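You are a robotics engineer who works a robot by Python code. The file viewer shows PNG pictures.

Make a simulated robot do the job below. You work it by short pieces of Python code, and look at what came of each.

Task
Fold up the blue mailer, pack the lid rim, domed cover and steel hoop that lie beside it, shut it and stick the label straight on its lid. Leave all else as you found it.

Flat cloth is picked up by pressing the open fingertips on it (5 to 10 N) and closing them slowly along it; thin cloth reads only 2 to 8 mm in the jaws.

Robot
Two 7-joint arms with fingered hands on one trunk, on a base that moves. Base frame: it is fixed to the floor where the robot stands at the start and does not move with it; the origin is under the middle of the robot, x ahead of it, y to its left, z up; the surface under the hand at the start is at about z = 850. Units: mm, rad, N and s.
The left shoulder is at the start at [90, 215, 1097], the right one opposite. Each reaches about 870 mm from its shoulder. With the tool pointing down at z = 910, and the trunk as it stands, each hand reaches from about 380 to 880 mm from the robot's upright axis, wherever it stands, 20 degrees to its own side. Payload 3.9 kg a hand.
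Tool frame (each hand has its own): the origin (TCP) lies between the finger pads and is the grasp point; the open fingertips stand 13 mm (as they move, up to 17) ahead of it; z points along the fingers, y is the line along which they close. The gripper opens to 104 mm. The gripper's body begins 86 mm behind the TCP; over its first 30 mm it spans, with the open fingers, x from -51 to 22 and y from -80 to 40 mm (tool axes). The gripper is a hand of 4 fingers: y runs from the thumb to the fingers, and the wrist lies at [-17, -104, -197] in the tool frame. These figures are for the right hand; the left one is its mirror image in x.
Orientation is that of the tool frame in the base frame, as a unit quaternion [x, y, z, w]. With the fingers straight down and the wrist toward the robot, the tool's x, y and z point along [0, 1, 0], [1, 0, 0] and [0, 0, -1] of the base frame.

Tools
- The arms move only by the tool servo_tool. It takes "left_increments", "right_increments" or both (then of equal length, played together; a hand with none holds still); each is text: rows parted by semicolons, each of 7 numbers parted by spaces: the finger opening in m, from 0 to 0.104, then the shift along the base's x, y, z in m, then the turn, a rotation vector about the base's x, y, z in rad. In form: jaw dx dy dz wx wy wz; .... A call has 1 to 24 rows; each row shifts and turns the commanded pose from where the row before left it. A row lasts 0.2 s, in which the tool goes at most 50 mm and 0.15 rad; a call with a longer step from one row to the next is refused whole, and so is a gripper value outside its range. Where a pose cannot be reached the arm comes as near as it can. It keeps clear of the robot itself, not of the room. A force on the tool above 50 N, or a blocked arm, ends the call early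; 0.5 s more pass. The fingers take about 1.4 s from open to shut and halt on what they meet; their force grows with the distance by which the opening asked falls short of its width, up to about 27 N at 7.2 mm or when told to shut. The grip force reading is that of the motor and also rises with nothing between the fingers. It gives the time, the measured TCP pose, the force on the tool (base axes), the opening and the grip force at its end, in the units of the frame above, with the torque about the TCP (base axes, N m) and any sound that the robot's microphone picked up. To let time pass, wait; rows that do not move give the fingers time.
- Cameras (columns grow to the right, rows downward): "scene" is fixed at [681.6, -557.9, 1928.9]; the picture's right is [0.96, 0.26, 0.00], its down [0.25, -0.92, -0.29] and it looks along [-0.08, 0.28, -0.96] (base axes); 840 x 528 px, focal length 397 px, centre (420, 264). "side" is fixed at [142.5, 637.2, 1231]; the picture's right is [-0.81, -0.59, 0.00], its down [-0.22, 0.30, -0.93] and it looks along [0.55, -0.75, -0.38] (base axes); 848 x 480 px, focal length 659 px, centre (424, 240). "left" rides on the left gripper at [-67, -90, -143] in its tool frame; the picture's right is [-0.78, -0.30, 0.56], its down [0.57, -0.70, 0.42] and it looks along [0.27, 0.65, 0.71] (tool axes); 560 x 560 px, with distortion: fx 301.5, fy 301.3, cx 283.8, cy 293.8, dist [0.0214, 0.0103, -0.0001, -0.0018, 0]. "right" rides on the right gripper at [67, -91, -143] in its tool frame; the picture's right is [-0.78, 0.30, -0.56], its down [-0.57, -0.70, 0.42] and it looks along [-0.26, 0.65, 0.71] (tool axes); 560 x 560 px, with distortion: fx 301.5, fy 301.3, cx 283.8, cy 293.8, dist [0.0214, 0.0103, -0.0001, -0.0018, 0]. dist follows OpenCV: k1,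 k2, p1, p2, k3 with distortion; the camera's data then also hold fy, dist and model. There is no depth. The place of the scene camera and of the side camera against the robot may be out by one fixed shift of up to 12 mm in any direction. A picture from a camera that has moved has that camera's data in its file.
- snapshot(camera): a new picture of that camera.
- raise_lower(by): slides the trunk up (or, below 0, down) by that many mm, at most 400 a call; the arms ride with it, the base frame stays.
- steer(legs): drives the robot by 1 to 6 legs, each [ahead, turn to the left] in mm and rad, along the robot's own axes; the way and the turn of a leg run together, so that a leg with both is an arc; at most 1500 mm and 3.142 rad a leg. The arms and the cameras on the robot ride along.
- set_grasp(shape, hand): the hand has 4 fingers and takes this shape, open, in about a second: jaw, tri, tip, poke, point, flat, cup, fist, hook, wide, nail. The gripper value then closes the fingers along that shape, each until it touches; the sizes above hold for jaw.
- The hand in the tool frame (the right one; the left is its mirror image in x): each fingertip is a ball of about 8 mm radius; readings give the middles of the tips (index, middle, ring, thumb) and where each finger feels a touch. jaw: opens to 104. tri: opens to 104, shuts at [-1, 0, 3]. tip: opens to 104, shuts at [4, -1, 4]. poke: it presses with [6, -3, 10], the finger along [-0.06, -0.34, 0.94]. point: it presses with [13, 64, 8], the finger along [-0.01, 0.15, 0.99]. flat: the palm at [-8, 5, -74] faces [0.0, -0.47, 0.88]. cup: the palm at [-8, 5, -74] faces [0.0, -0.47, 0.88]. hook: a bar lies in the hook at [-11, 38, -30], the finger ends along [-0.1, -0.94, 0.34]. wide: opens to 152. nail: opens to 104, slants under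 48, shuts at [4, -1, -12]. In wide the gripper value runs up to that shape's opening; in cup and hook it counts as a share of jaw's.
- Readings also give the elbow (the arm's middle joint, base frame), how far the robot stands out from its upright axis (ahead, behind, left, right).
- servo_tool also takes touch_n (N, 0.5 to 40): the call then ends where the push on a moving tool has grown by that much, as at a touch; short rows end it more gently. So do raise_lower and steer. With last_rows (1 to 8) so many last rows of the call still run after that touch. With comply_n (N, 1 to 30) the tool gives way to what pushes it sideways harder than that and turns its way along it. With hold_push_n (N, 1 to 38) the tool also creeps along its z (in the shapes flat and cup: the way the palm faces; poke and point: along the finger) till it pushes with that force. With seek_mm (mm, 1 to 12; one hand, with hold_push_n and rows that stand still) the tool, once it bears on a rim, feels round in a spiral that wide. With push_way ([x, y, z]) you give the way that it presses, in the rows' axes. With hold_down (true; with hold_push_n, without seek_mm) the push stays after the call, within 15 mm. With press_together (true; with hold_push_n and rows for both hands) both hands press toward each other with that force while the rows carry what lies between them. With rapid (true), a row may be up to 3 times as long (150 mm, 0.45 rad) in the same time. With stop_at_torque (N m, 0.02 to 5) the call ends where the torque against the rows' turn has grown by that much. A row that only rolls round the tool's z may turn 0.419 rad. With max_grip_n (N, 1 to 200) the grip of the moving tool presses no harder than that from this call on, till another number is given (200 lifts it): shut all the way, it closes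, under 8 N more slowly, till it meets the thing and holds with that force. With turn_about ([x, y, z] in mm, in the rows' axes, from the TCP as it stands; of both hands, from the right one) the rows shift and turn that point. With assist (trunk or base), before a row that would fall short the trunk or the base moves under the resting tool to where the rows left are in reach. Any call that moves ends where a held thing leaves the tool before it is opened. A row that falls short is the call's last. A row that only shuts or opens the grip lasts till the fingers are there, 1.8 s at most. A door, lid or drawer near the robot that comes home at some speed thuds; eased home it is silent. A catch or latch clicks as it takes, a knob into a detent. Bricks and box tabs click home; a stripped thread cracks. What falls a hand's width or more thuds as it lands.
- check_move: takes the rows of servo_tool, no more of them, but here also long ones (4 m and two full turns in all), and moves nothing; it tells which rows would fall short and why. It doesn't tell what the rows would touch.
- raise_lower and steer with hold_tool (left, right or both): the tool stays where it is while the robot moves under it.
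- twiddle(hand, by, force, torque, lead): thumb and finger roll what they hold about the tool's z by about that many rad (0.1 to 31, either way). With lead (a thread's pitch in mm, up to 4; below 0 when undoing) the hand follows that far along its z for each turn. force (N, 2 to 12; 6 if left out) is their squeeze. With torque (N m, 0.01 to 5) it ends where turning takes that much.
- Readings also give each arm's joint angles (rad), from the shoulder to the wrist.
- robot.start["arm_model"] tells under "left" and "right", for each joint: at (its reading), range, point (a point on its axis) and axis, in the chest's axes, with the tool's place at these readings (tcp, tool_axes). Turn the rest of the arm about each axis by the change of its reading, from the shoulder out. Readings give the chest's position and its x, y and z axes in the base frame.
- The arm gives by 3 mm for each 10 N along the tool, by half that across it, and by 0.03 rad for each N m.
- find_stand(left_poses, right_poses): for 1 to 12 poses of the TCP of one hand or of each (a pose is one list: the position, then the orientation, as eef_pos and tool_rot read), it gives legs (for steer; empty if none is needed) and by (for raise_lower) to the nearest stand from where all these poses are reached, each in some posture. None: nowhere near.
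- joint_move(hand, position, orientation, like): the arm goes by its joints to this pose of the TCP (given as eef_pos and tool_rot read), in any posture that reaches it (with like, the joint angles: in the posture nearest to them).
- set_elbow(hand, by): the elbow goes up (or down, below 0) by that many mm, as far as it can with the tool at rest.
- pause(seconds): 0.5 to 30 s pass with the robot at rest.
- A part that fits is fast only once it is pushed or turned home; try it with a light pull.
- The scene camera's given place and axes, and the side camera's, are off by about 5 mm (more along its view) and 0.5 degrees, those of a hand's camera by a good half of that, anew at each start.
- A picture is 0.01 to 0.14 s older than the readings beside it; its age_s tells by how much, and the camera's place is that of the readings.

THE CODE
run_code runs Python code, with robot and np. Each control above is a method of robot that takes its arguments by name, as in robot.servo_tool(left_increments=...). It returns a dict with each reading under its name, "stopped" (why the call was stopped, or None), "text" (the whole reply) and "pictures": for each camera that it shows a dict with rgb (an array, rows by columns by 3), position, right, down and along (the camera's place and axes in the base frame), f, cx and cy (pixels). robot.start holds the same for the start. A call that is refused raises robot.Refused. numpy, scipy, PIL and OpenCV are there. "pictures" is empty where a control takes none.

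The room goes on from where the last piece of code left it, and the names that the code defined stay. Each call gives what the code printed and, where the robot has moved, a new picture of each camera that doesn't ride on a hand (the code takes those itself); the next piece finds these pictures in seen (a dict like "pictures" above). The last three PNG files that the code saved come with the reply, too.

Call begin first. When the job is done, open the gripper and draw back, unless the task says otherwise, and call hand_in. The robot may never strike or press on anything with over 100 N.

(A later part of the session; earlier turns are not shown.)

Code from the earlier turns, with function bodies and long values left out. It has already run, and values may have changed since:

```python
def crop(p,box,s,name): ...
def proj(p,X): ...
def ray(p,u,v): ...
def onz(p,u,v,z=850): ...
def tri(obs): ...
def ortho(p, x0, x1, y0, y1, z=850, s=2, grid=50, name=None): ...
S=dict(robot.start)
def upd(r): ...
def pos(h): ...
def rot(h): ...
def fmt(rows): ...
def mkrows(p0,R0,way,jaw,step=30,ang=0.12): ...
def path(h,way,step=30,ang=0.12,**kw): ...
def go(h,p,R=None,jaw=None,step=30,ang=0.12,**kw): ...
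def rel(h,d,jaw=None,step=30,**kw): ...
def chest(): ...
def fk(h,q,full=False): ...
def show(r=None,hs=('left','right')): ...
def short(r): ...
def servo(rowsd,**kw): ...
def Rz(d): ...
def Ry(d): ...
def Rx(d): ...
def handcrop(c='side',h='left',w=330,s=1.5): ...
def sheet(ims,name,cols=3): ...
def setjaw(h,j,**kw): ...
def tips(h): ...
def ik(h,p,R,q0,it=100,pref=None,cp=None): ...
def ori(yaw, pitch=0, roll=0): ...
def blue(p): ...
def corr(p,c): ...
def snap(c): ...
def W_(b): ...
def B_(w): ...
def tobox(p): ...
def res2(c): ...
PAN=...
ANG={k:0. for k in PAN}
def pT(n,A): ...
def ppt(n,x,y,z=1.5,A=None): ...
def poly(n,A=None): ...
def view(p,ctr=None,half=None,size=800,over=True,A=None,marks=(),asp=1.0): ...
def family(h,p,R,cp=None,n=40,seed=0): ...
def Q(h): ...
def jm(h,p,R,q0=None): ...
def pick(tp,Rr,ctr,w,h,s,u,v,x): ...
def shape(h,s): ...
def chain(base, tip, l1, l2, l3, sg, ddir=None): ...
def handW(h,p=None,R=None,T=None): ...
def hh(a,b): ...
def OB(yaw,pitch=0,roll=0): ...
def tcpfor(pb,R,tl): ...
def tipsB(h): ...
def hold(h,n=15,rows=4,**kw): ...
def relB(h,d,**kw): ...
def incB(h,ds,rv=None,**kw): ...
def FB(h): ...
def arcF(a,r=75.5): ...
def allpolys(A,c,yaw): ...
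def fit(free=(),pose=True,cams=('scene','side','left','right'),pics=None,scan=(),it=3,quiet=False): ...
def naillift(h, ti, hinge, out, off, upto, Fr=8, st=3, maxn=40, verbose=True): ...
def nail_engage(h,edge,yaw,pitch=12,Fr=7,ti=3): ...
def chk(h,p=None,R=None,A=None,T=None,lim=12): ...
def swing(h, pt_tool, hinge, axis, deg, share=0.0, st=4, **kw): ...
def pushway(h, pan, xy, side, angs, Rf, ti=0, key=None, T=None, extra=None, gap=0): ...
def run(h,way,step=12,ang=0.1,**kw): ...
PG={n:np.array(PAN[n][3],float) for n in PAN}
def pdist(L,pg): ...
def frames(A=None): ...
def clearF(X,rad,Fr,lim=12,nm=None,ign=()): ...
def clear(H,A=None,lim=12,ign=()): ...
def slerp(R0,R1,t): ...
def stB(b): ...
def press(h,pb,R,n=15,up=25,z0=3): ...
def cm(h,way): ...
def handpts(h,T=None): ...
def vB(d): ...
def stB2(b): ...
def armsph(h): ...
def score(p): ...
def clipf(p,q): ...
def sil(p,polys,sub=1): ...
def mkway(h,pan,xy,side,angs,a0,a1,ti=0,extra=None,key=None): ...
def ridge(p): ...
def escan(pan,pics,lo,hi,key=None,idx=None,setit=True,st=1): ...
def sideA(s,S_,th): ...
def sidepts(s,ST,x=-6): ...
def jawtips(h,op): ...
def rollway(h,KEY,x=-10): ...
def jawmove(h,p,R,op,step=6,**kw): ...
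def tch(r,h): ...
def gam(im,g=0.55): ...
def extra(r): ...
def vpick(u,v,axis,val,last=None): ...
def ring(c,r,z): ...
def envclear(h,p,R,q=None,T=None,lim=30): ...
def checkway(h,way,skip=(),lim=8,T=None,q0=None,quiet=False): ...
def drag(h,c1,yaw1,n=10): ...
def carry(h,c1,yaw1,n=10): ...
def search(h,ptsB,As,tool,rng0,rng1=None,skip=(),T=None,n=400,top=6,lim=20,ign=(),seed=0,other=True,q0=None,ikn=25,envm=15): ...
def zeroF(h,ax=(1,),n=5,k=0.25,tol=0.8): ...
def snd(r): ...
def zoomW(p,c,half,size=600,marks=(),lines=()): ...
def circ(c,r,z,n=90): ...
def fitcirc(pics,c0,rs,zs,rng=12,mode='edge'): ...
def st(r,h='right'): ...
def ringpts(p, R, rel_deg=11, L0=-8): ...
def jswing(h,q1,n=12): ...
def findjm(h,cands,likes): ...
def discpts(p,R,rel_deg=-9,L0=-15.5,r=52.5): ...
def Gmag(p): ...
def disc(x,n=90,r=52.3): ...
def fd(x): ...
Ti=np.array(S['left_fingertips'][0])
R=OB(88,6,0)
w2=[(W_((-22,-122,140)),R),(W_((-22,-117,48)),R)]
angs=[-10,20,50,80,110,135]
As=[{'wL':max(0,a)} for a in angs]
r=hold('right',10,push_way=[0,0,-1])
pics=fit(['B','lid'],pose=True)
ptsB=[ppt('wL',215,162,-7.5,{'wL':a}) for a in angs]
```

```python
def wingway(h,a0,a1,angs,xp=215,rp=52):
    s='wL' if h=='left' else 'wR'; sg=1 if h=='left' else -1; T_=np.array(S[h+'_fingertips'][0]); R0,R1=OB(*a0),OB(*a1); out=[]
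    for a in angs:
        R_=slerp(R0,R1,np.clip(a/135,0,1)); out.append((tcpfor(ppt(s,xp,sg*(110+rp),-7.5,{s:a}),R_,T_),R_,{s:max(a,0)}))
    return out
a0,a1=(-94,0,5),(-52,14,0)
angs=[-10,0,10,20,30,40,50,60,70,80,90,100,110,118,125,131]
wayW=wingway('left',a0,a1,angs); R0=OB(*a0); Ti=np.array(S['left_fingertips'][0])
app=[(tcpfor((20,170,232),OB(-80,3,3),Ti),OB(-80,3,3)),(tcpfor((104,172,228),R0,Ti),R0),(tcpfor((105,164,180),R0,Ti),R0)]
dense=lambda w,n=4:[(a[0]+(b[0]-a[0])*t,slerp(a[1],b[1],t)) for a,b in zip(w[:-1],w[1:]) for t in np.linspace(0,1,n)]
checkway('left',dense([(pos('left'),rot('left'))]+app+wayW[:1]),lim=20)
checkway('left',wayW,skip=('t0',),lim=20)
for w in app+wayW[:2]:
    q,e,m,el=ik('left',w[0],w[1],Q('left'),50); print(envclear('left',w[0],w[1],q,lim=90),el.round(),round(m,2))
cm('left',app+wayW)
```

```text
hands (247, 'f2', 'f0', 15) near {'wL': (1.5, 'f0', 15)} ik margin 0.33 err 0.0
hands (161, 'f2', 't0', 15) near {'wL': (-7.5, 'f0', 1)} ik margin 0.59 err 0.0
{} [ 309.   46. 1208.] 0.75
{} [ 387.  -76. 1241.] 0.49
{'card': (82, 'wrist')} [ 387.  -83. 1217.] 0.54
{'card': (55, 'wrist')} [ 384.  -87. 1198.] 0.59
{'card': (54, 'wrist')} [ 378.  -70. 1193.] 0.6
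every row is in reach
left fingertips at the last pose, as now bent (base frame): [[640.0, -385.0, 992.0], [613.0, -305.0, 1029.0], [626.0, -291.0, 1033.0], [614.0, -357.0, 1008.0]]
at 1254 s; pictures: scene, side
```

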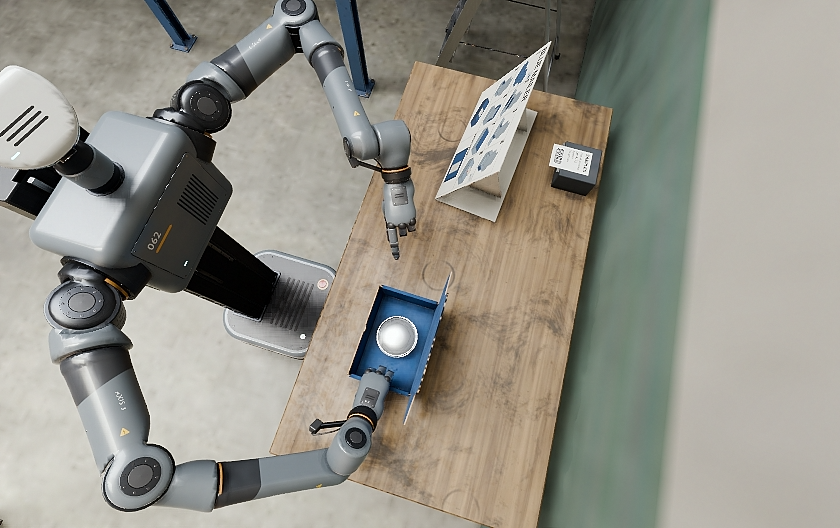

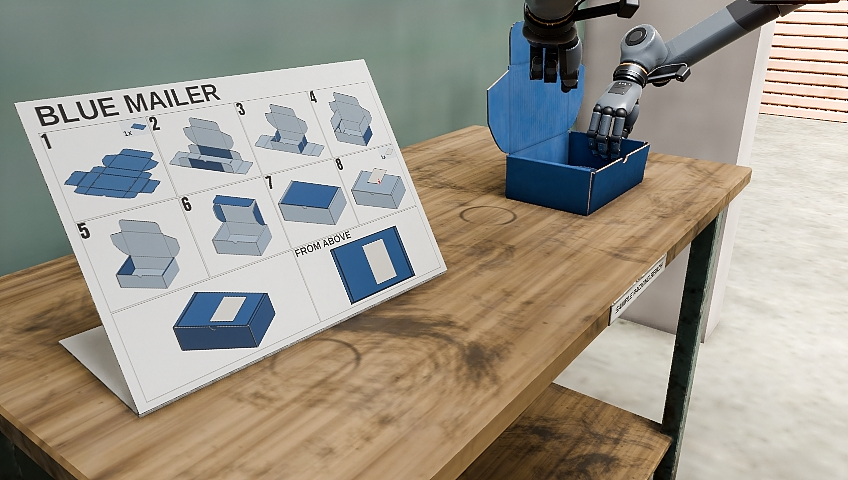

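```python
def shaftclr(h,way):
    pts,rad,nm=handpts(h); T_=np.array(S[h+'_fingertips'][0]); k=np.linalg.norm(pts-T_,axis=1)>22; out=[]
    for w in way:
        c=clear((w[0]+w[1].apply(pts[k]),rad[k],nm[k]),w[2],15); out.append(min([(15,'')]+[(v[0],n+':'+v[1]) for n,v in c.items()]))
    return out
for a0 in [(-94,0,-10),(-94,10,-10),(-94,20,-10),(-100,10,-5),(-90,15,-18),(-100,20,0),(-94,10,-20)]:
    w=wingway('left',a0,a1,[-10,0,20,40,70,100,131]); q,e,m,el=ik('left',w[0][0],w[0][1],Q('left'),60)
    print(a0,shaftclr('left',w),envclear('left',w[0][0],w[0][1],q,lim=90),round(e),round(m,2))
```

```text
(-94, 0, -10) [(10.7, 'wL:f0'), (1.8, 'wL:f0'), (0.4, 'wL:f0'), (-0.5, 'wL:f0'), (-0.9, 'wL:f0'), (-0.1, 'wL:f0'), (1.5, 'wL:f0')] {'card': (61, 'wrist')} 40 0.35
(-94, 10, -10) [(11.0, 'wL:f0'), (2.1, 'wL:f0'), (1.6, 'wL:f0'), (1.1, 'wL:f0'), (0.8, 'wL:f0'), (1.0, 'wL:f0'), (1.6, 'wL:f0')] {'card': (19, 'wrist')} 43 0.34
(-94, 20, -10) [(11.2, 'wL:f0'), (2.3, 'wL:f0'), (2.7, 'wL:f0'), (2.8, 'wL:f0'), (2.5, 'wL:f0'), (2.0, 'wL:f0'), (1.7, 'wL:f0')] {'card': (-14, 'wrist')} 49 0.31
(-100, 10, -5) [(9.1, 'wL:f0'), (0.2, 'wL:f0'), (0.1, 'wL:f0'), (0.0, 'wL:f0'), (0.3, 'wL:f0'), (0.9, 'wL:f0'), (1.6, 'wL:f0')] {'card': (29, 'wrist')} 50 0.32
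(-90, 15, -18) [(13.9, 'wL:f0'), (5.0, 'wL:f0'), (4.5, 'wL:f0'), (3.7, 'wL:f0'), (2.4, 'wL:f0'), (1.6, 'wL:f0'), (1.6, 'wL:f0')] {'card': (-3, 'arm')} 52 0.31
(-100, 20, 0) [(7.9, 'wL:f0'), (-1.0, 'wL:f0'), (0.1, 'wL:f0'), (0.9, 'wL:f0'), (1.7, 'wL:f0'), (2.0, 'wL:f0'), (1.7, 'wL:f0')] {'card': (-9, 'wrist')} 49 0.32
(-94, 10, -20) [(14.7, 'wL:f0'), (5.8, 'wL:f0'), (4.6, 'wL:f0'), (3.3, 'wL:f0'), (1.6, 'wL:f0'), (1.0, 'wL:f0'), (1.6, 'wL:f0')] {'card': (22, 'arm')} 75 0.25
at 1254 s; pictures: none, as the robot has not moved
```

```python
r=rel('right',(0,0,4.0),step=2); st(r)
r=carry('right',(572,-535),3.0,n=14)
r=upd(robot.steer(legs=[[60,0]],hold_tool='both')); show(r); print(S['robot x, y, heading'],S['right_elbow'],S['left_elbow'])
r=hold('right',10,push_way=[0,0,-1]); st(r)
pics=fit(['B','lid'],pose=True)
for a0 in [(-94,10,-10),(-94,15,-12),(-90,15,-18),(-88,10,-18)]:
    w=wingway('left',a0,a1,[-10,0,20,40,70,100,131]); q,e,m,el=ik('left',w[0][0],w[0][1],Q('left'),60)
    print(a0,[c[0] for c in shaftclr('left',w)],envclear('left',w[0][0],w[0][1],q,lim=120),round(e),round(m,2))
```

```text
None [ 572.6 -584.5  896.5] w 9.0 gf 19.4 [-0.1  2.5  4.6] [[7.3, 5.2, 2.4], [-11.0, 6.8, 3.4], [-31.2, 6.7, -1.4], [-0.2, -3.6, 1.8]] []
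  > right_touch: [[8.5, 6.8, 2.4], [-10.7, 6.0, 1.6], [-30.2, 6.0, -0.8], [-0.7, -3.0, 2.5]]
  > stops so far: 1
r p [557.8, -657.4, 896.1] F [1.7, 2.1, 2.6] T [-0.03, 0.0, -0.04] w 8.2 gf 19.7
  > right_touch: [[8.1, 7.3, 3.4], [-10.9, 5.9, 1.9], [-30.2, 5.0, -1.2], [0.9, -3.4, 3.7]]
  > stops so far: 1
l p [541.6, -235.3, 1050.2] F [0.0, -1.2, -0.3] T [-0.01, 0.0, 0.02] w 96.0 gf 0.1
r p [554.9, -656.7, 897.3] F [-0.1, 1.6, 5.2] T [-0.03, -0.02, -0.02] w 8.2 gf 20.1
[72.3, -377.7, -0.02] [287.7, -862.1, 1250.1] [232.8, 120.5, 1288.2]
None [ 554.7 -656.5  896.9] w 8.3 gf 20.6 [-0.6 -0.4  9.7] [[7.7, 6.7, 3.5], [-11.4, 6.2, 2.4], [-30.0, 4.9, -0.7], [-0.4, -2.8, 3.1]] []
box [ 578.2 -539. ] -0.82 {'B': 86, 'lid': 1}
(-94, 10, -10) [11.0, 2.1, 1.6, 1.1, 0.8, 1.0, 1.6] {'card': (70, 'arm')} 0 0.55
(-94, 15, -12) [11.8, 2.9, 2.8, 2.4, 1.8, 1.5, 1.6] {'card': (55, 'wrist')} 0 0.53
(-90, 15, -18) [13.9, 5.0, 4.5, 3.7, 2.4, 1.6, 1.6] {'card': (49, 'wrist')} 0 0.52
(-88, 10, -18) [13.9, 5.0, 4.1, 3.1, 1.7, 1.1, 1.6] {'card': (62, 'arm')} 0 0.54
at 1260 s; pictures: scene, side
```

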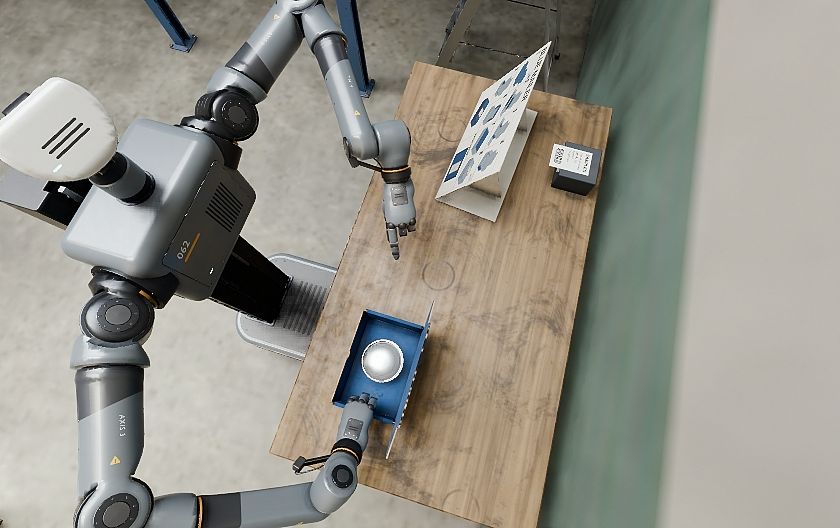

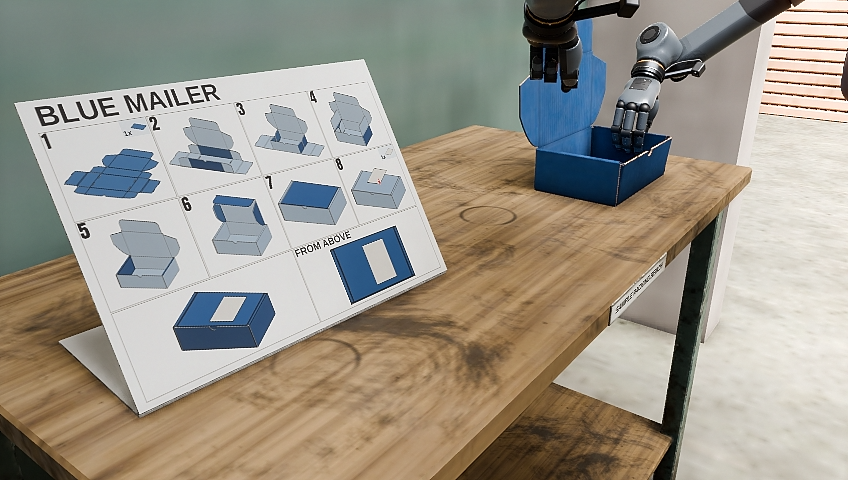

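```python
a0=(-90,13,-16)
wayW=wingway('left',a0,a1,angs); R0=OB(*a0)
app=[(tcpfor((20,185,235),OB(-78,8,-5),Ti),OB(-78,8,-5)),(tcpfor((104,176,228),R0,Ti),R0),(tcpfor((106,164,180),R0,Ti),R0)]
checkway('left',dense([(pos('left'),rot('left'))]+app+wayW[:1]),lim=20); cm('left',app+wayW)
r=run('left',app+wayW[:1],step=16); st(r,'left'); print(tipsB('left')[0],S['left_elbow'])
ims=[view('scene',(60,110,140),120,size=400)]
for w in wayW[1:8]:
    r=run('left',[w],step=4); print(w[2],FB('left'),tipsB('left')[0],tch(r,'left'))
    if short(r): break
ANG['wL']=60
ims+=[view('scene',(60,110,140),120,size=400),view('right',(60,110,140),120,size=400),view('side',(60,110,140),150,size=400)]
sheet(ims,'a.png',2)
```

```text
hands (246, 'f2', 't0', 15) near {'wL': (8.3, 't0', 10)} ik margin 0.12 err 0.0
every row is in reach
left fingertips at the last pose, as now bent (base frame): [[621.0, -459.0, 991.0], [592.0, -379.0, 1028.0], [605.0, -364.0, 1032.0], [594.0, -431.0, 1008.0]]
None [ 694.3 -320.4  971.3] w 96.0 gf 0.1 [-0.3  1.   0.2] None []
[104.8 159.8 139.5] [426.9, -66.1, 1167.8]
{'wL': 0} [0.1 0.  0.1] [ 94.1 161.1 138.9] ['-', '-', '-', '-']
{'wL': 10} [ 1.8 -0.2 -0.3] [ 83.8 162.3 138.4] ['x', '-', '-', '-']
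{'wL': 20} [ 1.   0.7 -1.1] [ 73.9 162.3 138.2] ['x', '-', '-', '-']
{'wL': 30} [2.2 0.4 0.3] [ 66.9 160.2 141. ] ['x', '-', '-', '-']
{'wL': 40} [2.3 0.4 0.3] [ 57.7 151.5 140.1] ['x', '-', '-', '-']
{'wL': 50} [1.4 3.5 0.2] [ 50.  152.2 138. ] ['x', '-', '-', 'x']
{'wL': 60} [2.9 2.8 0.1] [ 45.3 143.9 140.5] ['x', '-', '-', 'x']
at 1273 s; pictures: scene, side, a.png
```

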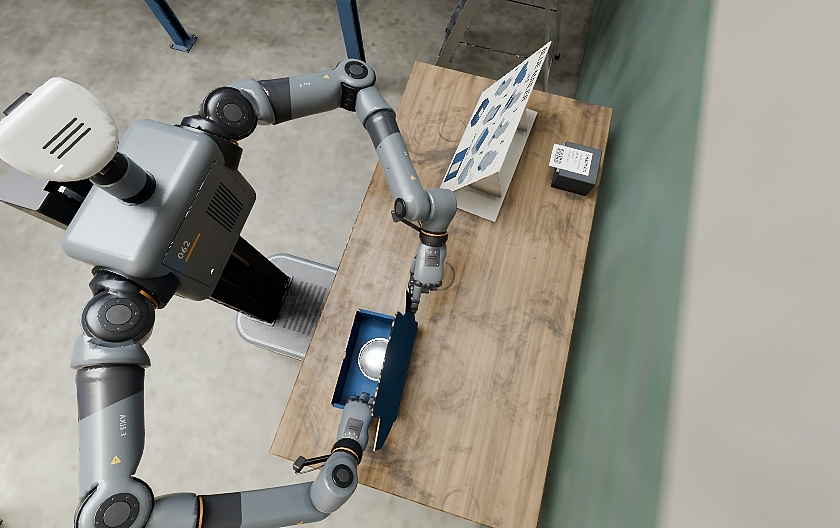

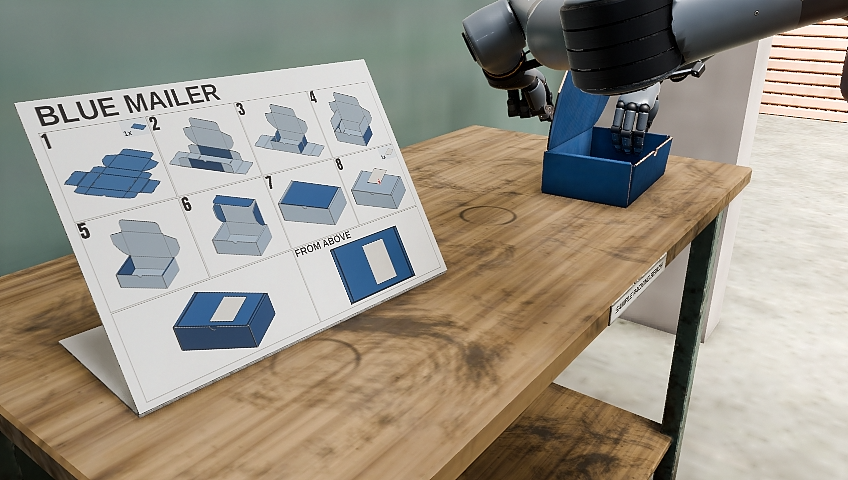

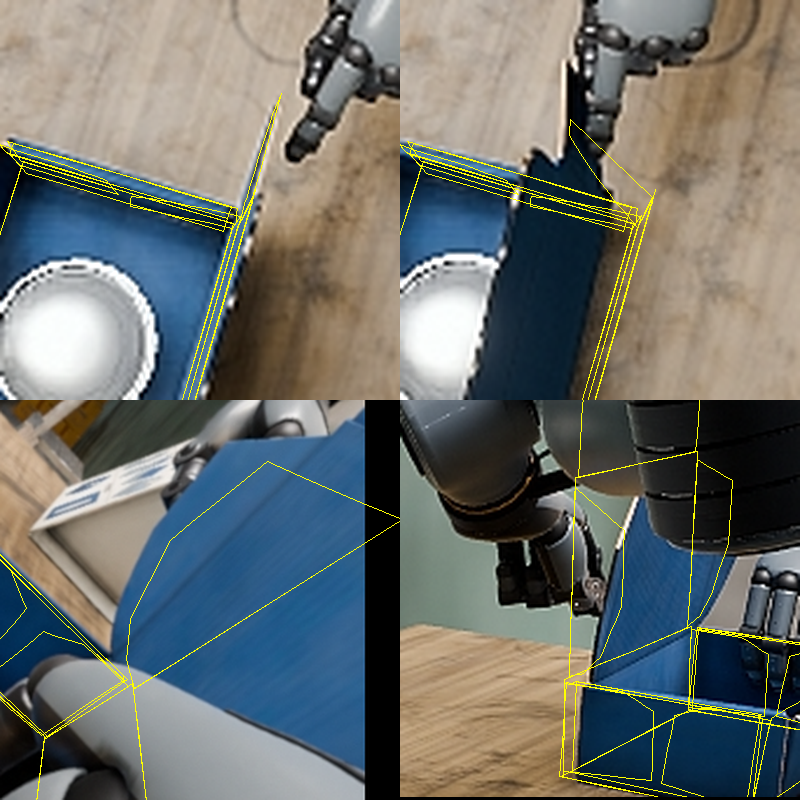

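```python
ANG['wL']=15; ANG['lid']=20
pics=fit(['lid','wL','wR'],pose=True); print(FB('right'))
r=run('left',wayW[6::-1],step=8); st(r,'left')
r=run('left',[app[2],app[1]],step=15)
ANG['wL']=5; ANG['lid']=10
pics=fit(['lid','wL','wR','tuck'],pose=True); st(r)
sheet([view(pics[0],(0,0,60),200,size=600),view(pics[1],(0,0,100),200,size=600),view(pics[2],size=600),view(pics[3],size=600)],'a.png',2)
```

```text
box [ 569.  -536.8] 3.62 {'lid': 16, 'wL': 18, 'wR': 9}
[-0.8 -0.3 10.1]
None [ 689.5 -320.3  972.1] w 95.8 gf 0.0 [-0.4  0.2  0.2] None []
box [ 569.  -536.8] 3.62 {'lid': 7, 'wL': 6, 'wR': 11, 'tuck': 4}
None [ 554.5 -657.2  895.9] w 7.8 gf 20.7 [-0.2  0.8  9. ] [[8.1, 5.9, 2.8], [-10.3, 5.8, 3.0], [-31.4, 6.9, -0.2], [0.0, -3.8, 3.1]] []
at 1278 s; pictures: scene, side, a.png
```

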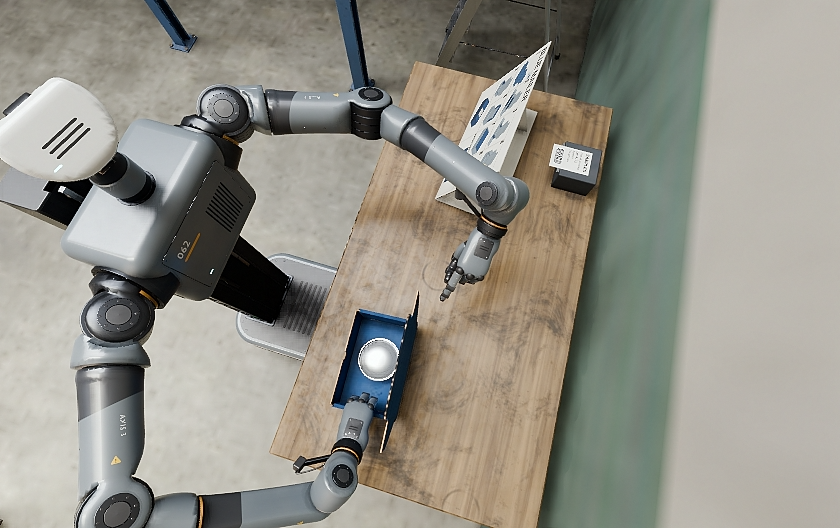

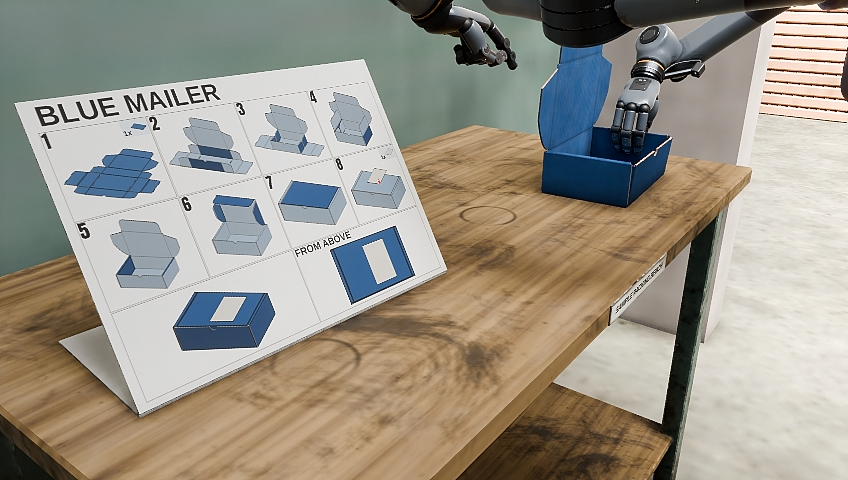

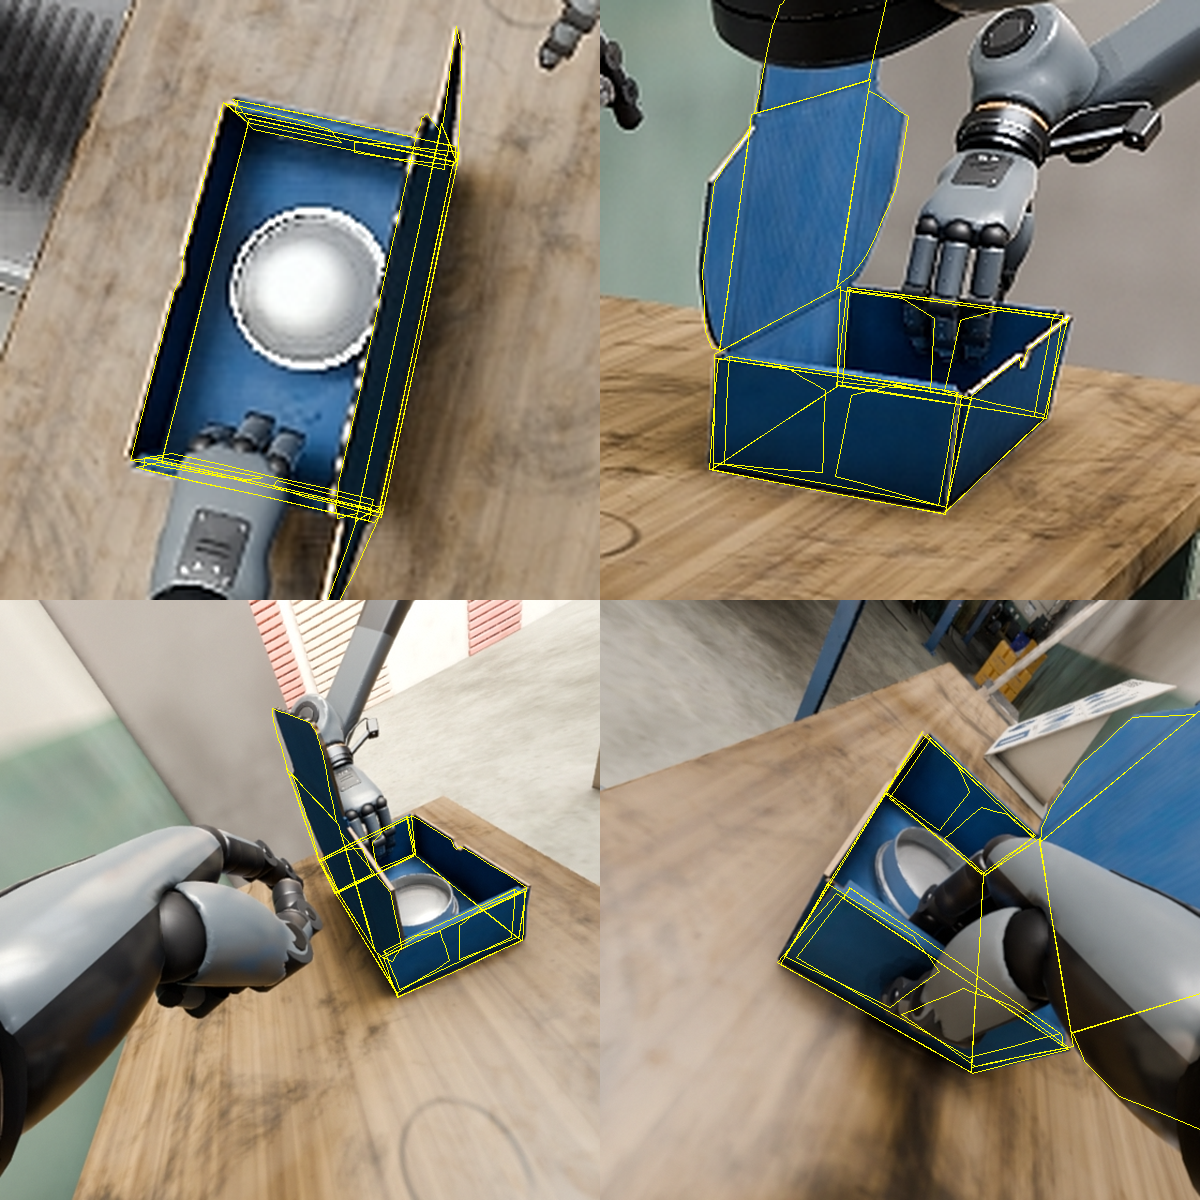

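```python
r=servo({'right':[[0.0,0,0,0,0,0,0]]*3},max_grip_n=200)
r=hold('right',28,rows=8,push_way=[0,0,-1]); st(r); print(tipsB('right'))
lid0=ANG['lid']; ANG['wR']=5
def wingpose(h,a,a0,a1,lid,xp=203,rp=48):
    s='wL' if h=='left' else 'wR'; sg=1 if h=='left' else -1; T_=TI[h]; R_=slerp(OB(*a0),OB(*a1),np.clip(a/135,0,1))
    A_={s:a,'lid':lid}; return (tcpfor(ppt(s,xp,sg*(110+rp),-7.5,A_),R_,T_),R_,{s:max(a,0),'lid':lid})
TI={'left':Ti}
a0,a1=(-93,15,-16),(-58,14,0)
rpf=lambda a:np.interp(a,[5,45,90,135],[49,42,44,46])
wayW=[wingpose('left',a,a0,a1,lid0+2,rp=rpf(a)) for a in [-12,5,15,25,35,45,55,65,75,85,95,105,115,123,130]]
print([c for c in shaftclr('left',wayW)])
R0=OB(*a0); app=[(tcpfor((104,168,200),R0,Ti),R0)]
checkway('left',app+wayW,skip=('t0','f0'),lim=15); cm('left',app+wayW)
r=run('left',app+wayW[:1],step=14)
for w in wayW[1:6]:
    r=run('left',[w],step=4); print(w[2],FB('left'),tipsB('left')[0],tch(r,'left'))
    if short(r): break
ANG['wL']=35; ANG['lid']=12
pics=fit(['lid','wL'],pose=True)
sheet([view(pics[0],(60,110,140),120,size=500),view(pics[3],(60,110,140),120,size=500),view(pics[1],(60,110,140),150,size=500),view(pics[2],size=500)],'a.png',2)
```

```text
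None [ 555.9 -656.7  893.4] w 8.5 gf 27.0 [-2.4 -2.9 26.9] [[7.6, 6.0, 3.4], [-11.1, 6.4, 2.3], [-30.9, 7.3, -1.1], [0.1, -3.0, 1.9]] []
[[ -27.8 -107.6   41.4]
 [  -9.5 -107.6   41.3]
 [  10.6 -106.6   44.7]
 [ -21.9 -127.5   40.9]]
[(15, ''), (7.1, 'wL:f0'), (6.9, 'wL:f0'), (6.5, 'wL:f0'), (5.9, 'wL:f0'), (5.3, 'wL:f0'), (4.6, 'wL:f0'), (3.8, 'wL:f0'), (3.0, 'wL:f0'), (2.3, 'wL:f0'), (1.6, 'wL:f0'), (1.0, 'wL:f0'), (0.5, 'wL:f0'), (0.1, 'wL:f0'), (-0.1, 'wL:f0')]
hands (160, 'f2', 't0', 15) near {'wL': (15.0, 't3', 2)} ik margin 0.34 err 0.0
every row is in reach
left fingertips at the last pose, as now bent (base frame): [[602.0, -449.0, 972.0], [577.0, -367.0, 1009.0], [590.0, -353.0, 1013.0], [577.0, -420.0, 989.0]]
{'wL': 5, 'lid': 9.272727272727273} [ 0.5 -0.  -0.7] [ 82.1 159.  130. ] ['-', '-', '-', '-']
{'wL': 15, 'lid': 9.272727272727273} [1.1 0.2 0.8] [ 73.7 156.7 125.8] ['x', '-', '-', '-']
{'wL': 25, 'lid': 9.272727272727273} [ 1.   0.9 -0.8] [ 66.5 155.1 126.5] ['x', '-', '-', '-']
{'wL': 35, 'lid': 9.272727272727273} [ 2.2  2.3 -1.1] [ 60.8 151.8 125.1] ['x', '-', '-', '-']
{'wL': 45, 'lid': 9.272727272727273} [2.1 3.9 1. ] [ 55.  144.4 123.3] ['x', '-', '-', '-']
box [ 567.8 -536.4] 3.96 {'lid': 15, 'wL': 36}
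at 1289 s; pictures: scene, side, a.png
```

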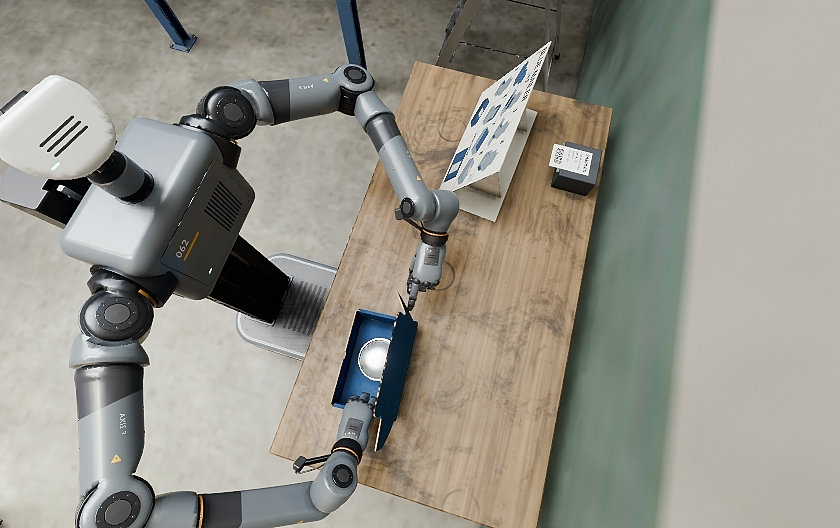

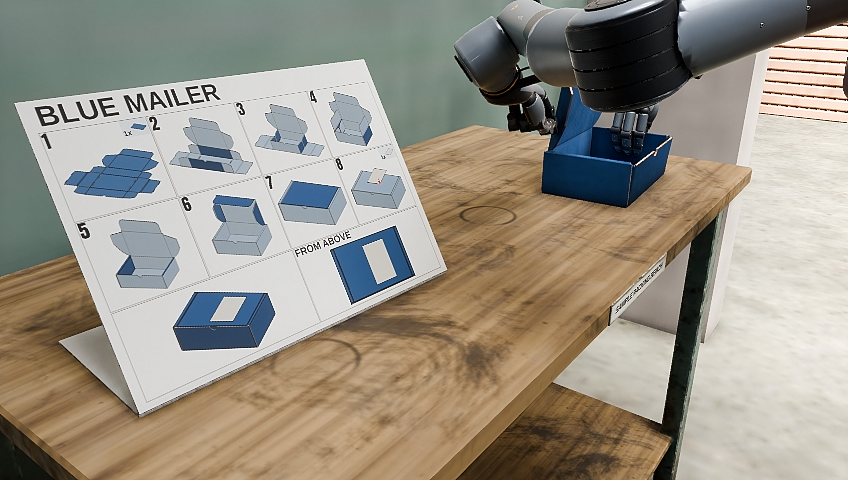

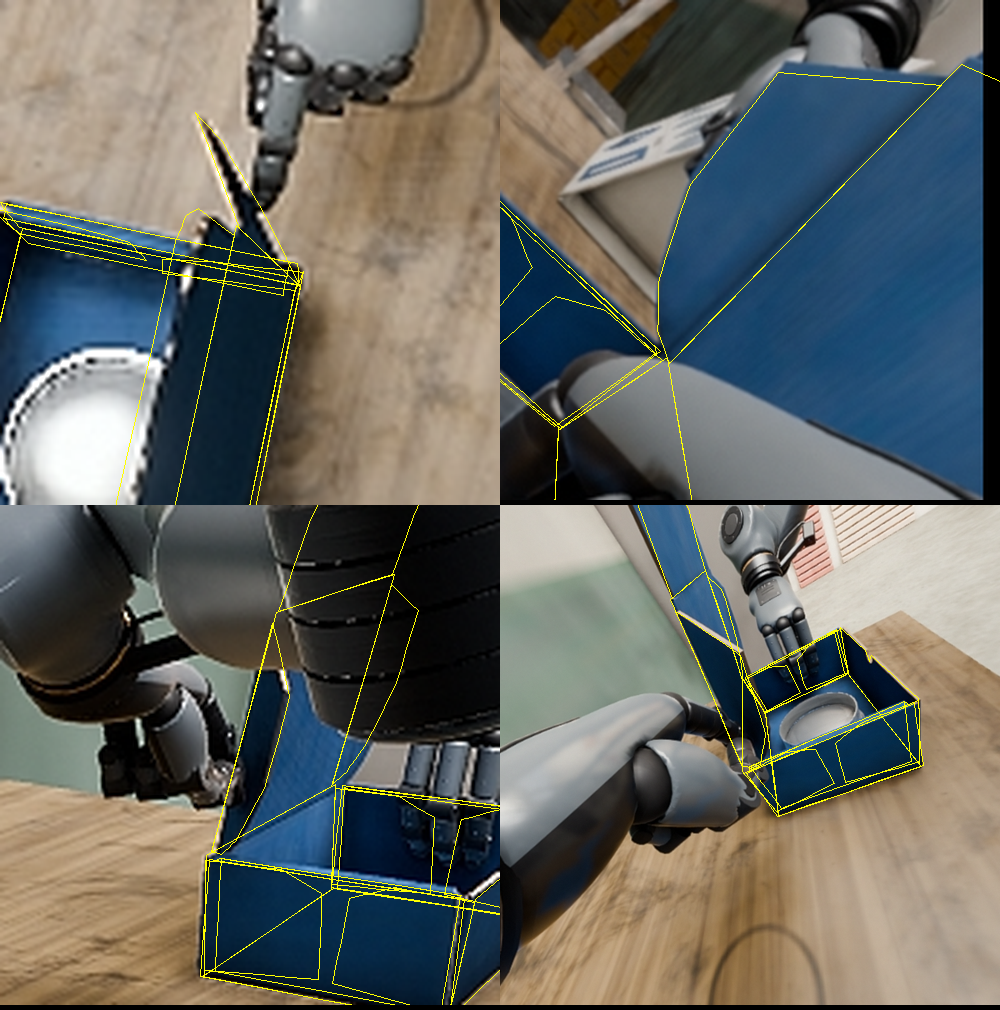

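```python
for w in wayW[6:11]:
    r=run('left',[w],step=4); print(w[2],FB('left'),tipsB('left')[0],tch(r,'left'))
    if short(r): break
ANG['wL']=88; ANG['lid']=10
pics=fit(['lid','wL'],pose=True)
sheet([view(pics[0],(60,110,140),120,size=500),view(pics[3],(60,110,140),120,size=500),view(pics[1],(60,110,140),150,size=500),view(pics[2],size=500)],'a.png',2)
```

```text
{'wL': 55, 'lid': 9.272727272727273} [ 2.1  2.3 -1.1] [ 47.5 136.8 126.6] ['x', '-', '-', '-']
{'wL': 65, 'lid': 9.272727272727273} [1.7 2.4 1.7] [ 44.2 135.  123.6] ['x', '-', '-', '-']
{'wL': 75, 'lid': 9.272727272727273} [1.  2.4 0.4] [ 39.7 129.6 122. ] ['x', '-', '-', '-']
{'wL': 85, 'lid': 9.272727272727273} [0.9 1.7 0.3] [ 34.2 121.4 122.1] ['x', '-', '-', '-']
{'wL': 95, 'lid': 9.272727272727273} [0.  1.7 0.7] [ 35.6 113.5 121. ] ['x', '-', '-', '-']
box [ 567.8 -538.1] 3.65 {'lid': 11, 'wL': 95}
at 1294 s; pictures: scene, side, a.png
```

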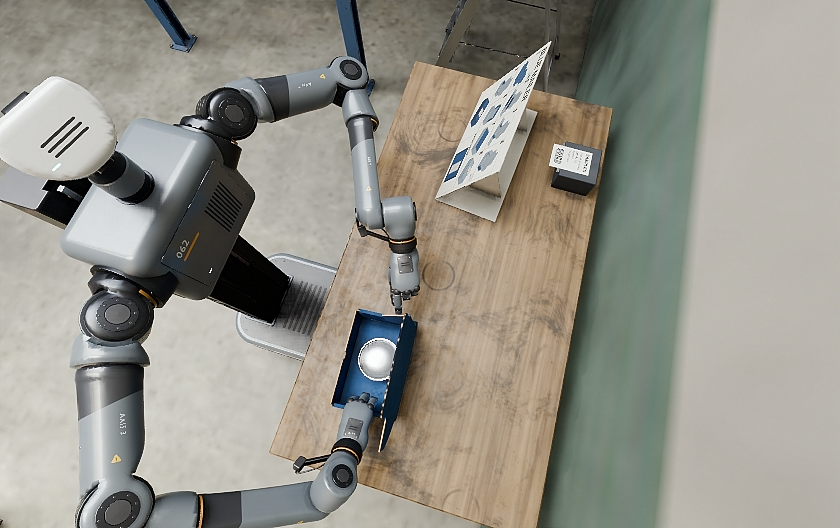

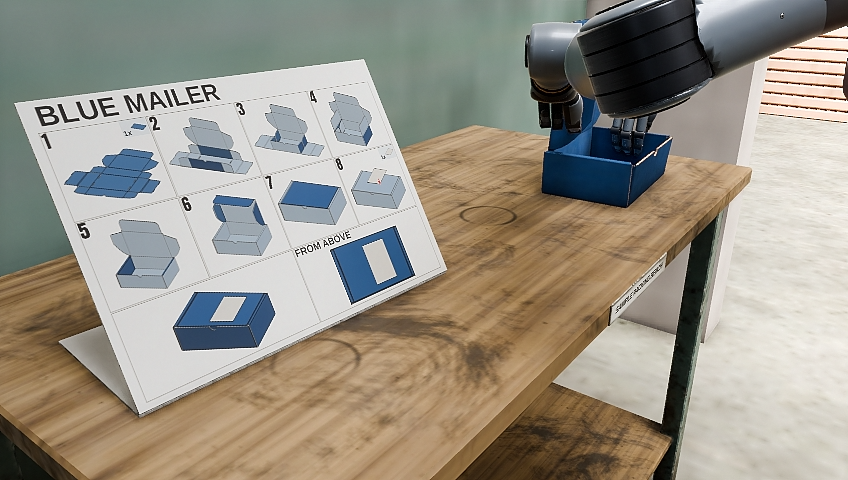

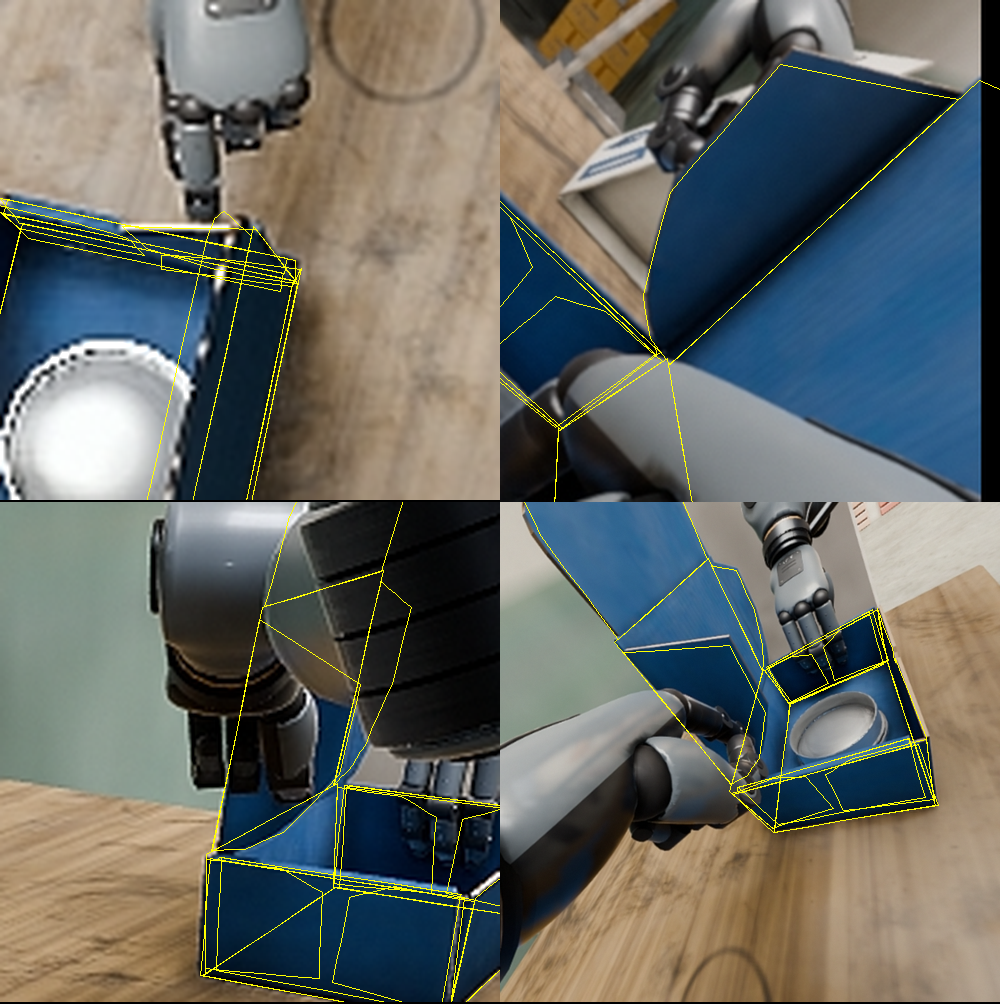

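```python
for k,sg in (('wL',1),('wR',-1)):
    PG[k][4]=[279,176*sg]
for w in wayW[11:]:
    r=run('left',[w],step=4); print(w[2],FB('left'),tipsB('left')[0],tch(r,'left'))
    if short(r): break
ANG['wL']=130; ANG['lid']=7
pics=fit(['lid','wL'],pose=False); i1=view(pics[3],(60,110,140),120,size=500); i0=view(pics[2],size=500)
r=run('left',wayW[12:6:-2],step=8); r=relB('left',(0,25,0),step=10)
ANG['wL']=88
pics=fit(['lid','wL'],pose=True)
sheet([i1,i0,view(pics[0],(60,110,140),120,size=500),view(pics[3],(60,110,140),120,size=500),view(pics[1],(60,110,140),150,size=500),view(pics[2],size=500)],'a.png',3)
```

```text
{'wL': 105, 'lid': 9.272727272727273} [ 0.1  3.1 -0.8] [ 33.7 106.2 124.1] ['x', '-', '-', '-']
{'wL': 115, 'lid': 9.272727272727273} [-0.2  2.5  0. ] [ 34.8 100.3 123.1] ['x', '-', '-', '-']
{'wL': 123, 'lid': 9.272727272727273} [-1.4  3.   0.2] [ 35.4  94.8 120.5] ['x', '-', '-', '-']
{'wL': 130, 'lid': 9.272727272727273} [-2.3  2.5 -0.4] [ 37.7  88.6 122.1] ['x', '-', '-', '-']
box [ 567.8 -538.1] 3.65 {'lid': 4, 'wL': 131}
box [ 568.6 -536.3] 3.17 {'lid': 6, 'wL': 93}
at 1301 s; pictures: scene, side, a.png
```

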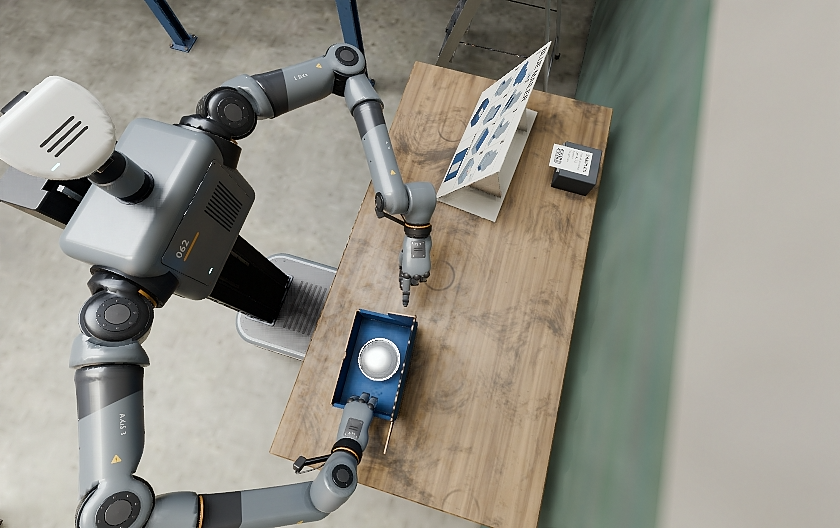

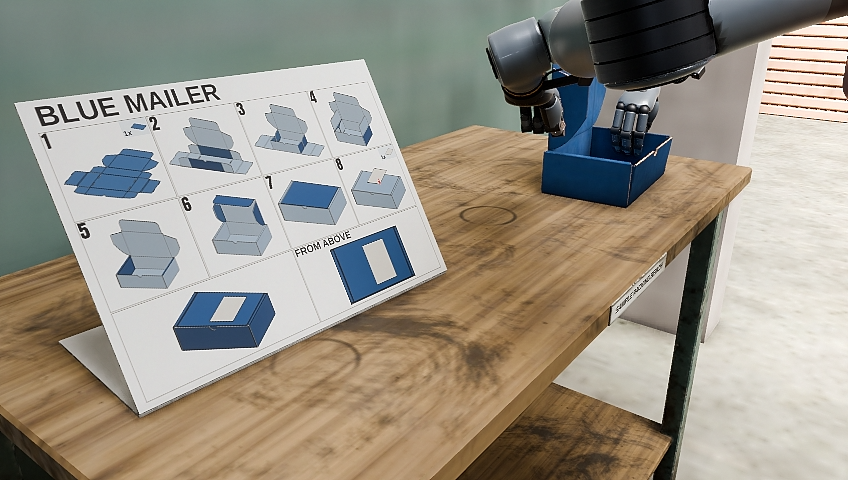

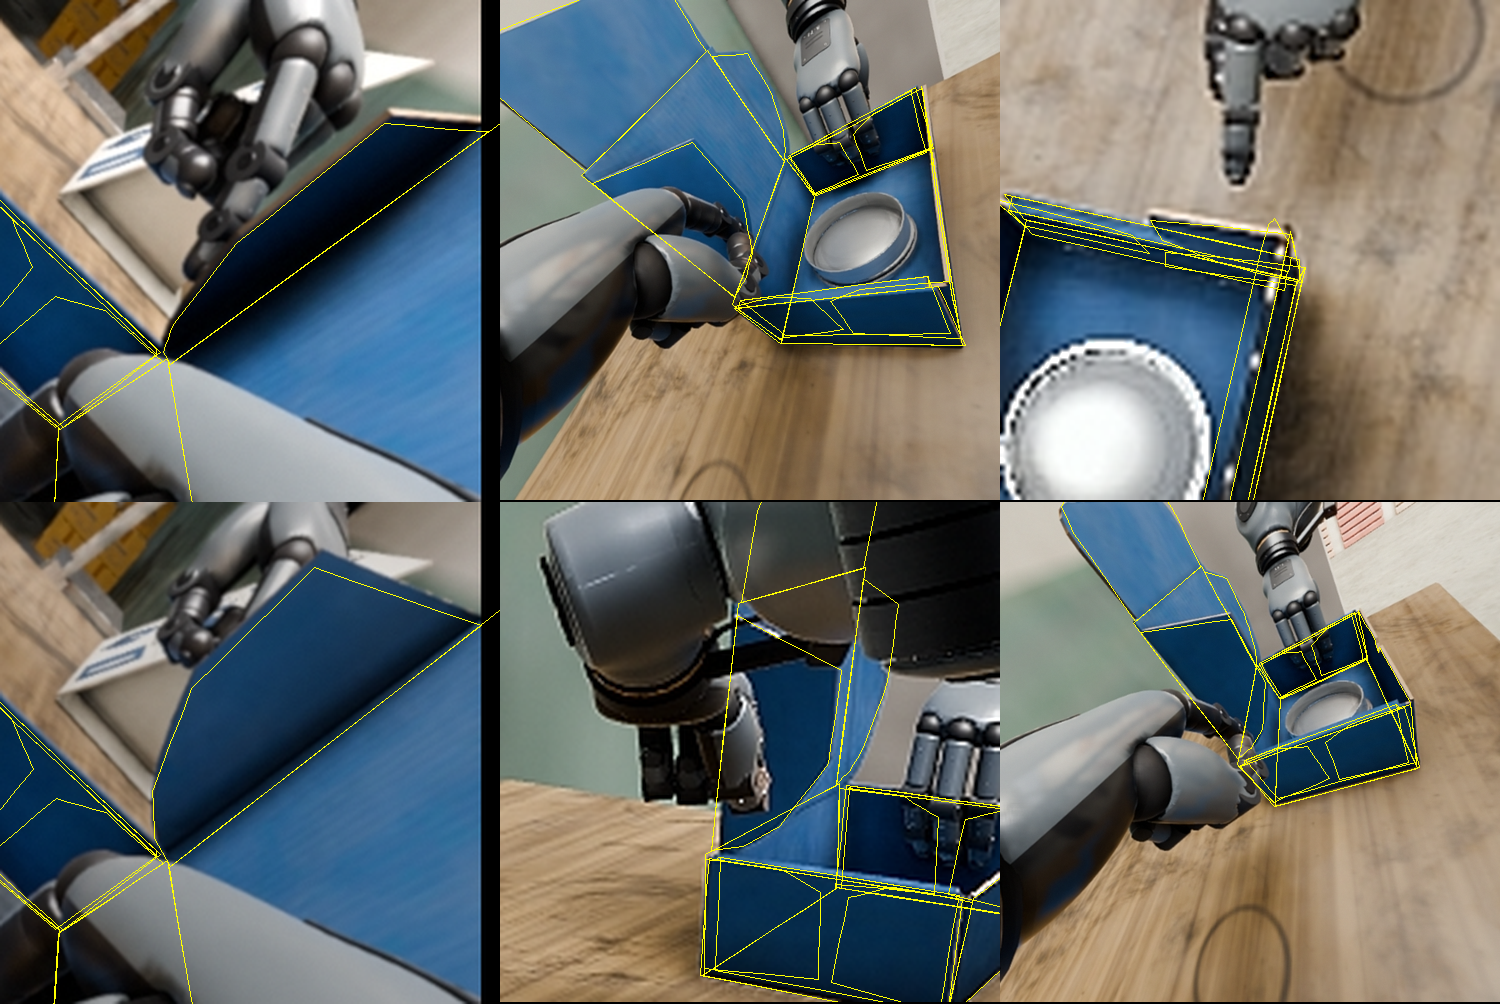

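```python
ANG['wL']=92
r=run('left',[(W_((-40,215,200)),OB(-85,8,0))],step=18); shape('left','jaw'); setjaw('left',0.036,max_grip_n=200)
for x,ro,pi in [(-40,0,8),(-38,8,8),(-38,-8,8),(-36,12,15),(-36,-12,15)]:
    R=OB(-90,pi,ro); print(x,ro,pi,end=' '); checkway('left',dense([(W_((x,122,130)),R),(W_((x,117,46)),R)]),lim=14)
```

```text
-40 0 8 hands (142, 'f2', 'f2', 3) near {'wL': (4.2, 'palm', 1), 'SL': (11.0, 't3', 3), 'bL': (12.7, 't0', 2), 'IL': (11.1, 't0', 2)} ik margin 0.35 err 0.0
-38 8 8 hands (143, 'f2', 'f2', 3) near {'SL': (11.0, 't3', 3), 'bL': (12.8, 't0', 2), 'IL': (11.1, 't0', 2)} ik margin 0.27 err 0.0
-38 -8 8 hands (141, 'f2', 'f2', 3) near {'wL': (-10.2, 'palm', 1), 'SL': (11.0, 't3', 3), 'bL': (12.6, 't0', 2), 'IL': (11.1, 't0', 2)} ik margin 0.45 err 0.0
-36 12 15 hands (149, 'f2', 'f2', 3) near {'SL': (10.1, 't3', 3), 'bL': (12.5, 't0', 2), 'IL': (11.0, 't0', 2)} ik margin 0.24 err 0.0
-36 -12 15 hands (146, 'f2', 'f2', 3) near {'wL': (-10.0, 'f2', 0), 'SL': (10.1, 't3', 3), 'bL': (12.5, 't0', 2), 'IL': (11.1, 't0', 2), 'eBL': (14.0, 't2', 3)} ik margin 0.49 err 0.0
at 1305 s; pictures: scene, side
```

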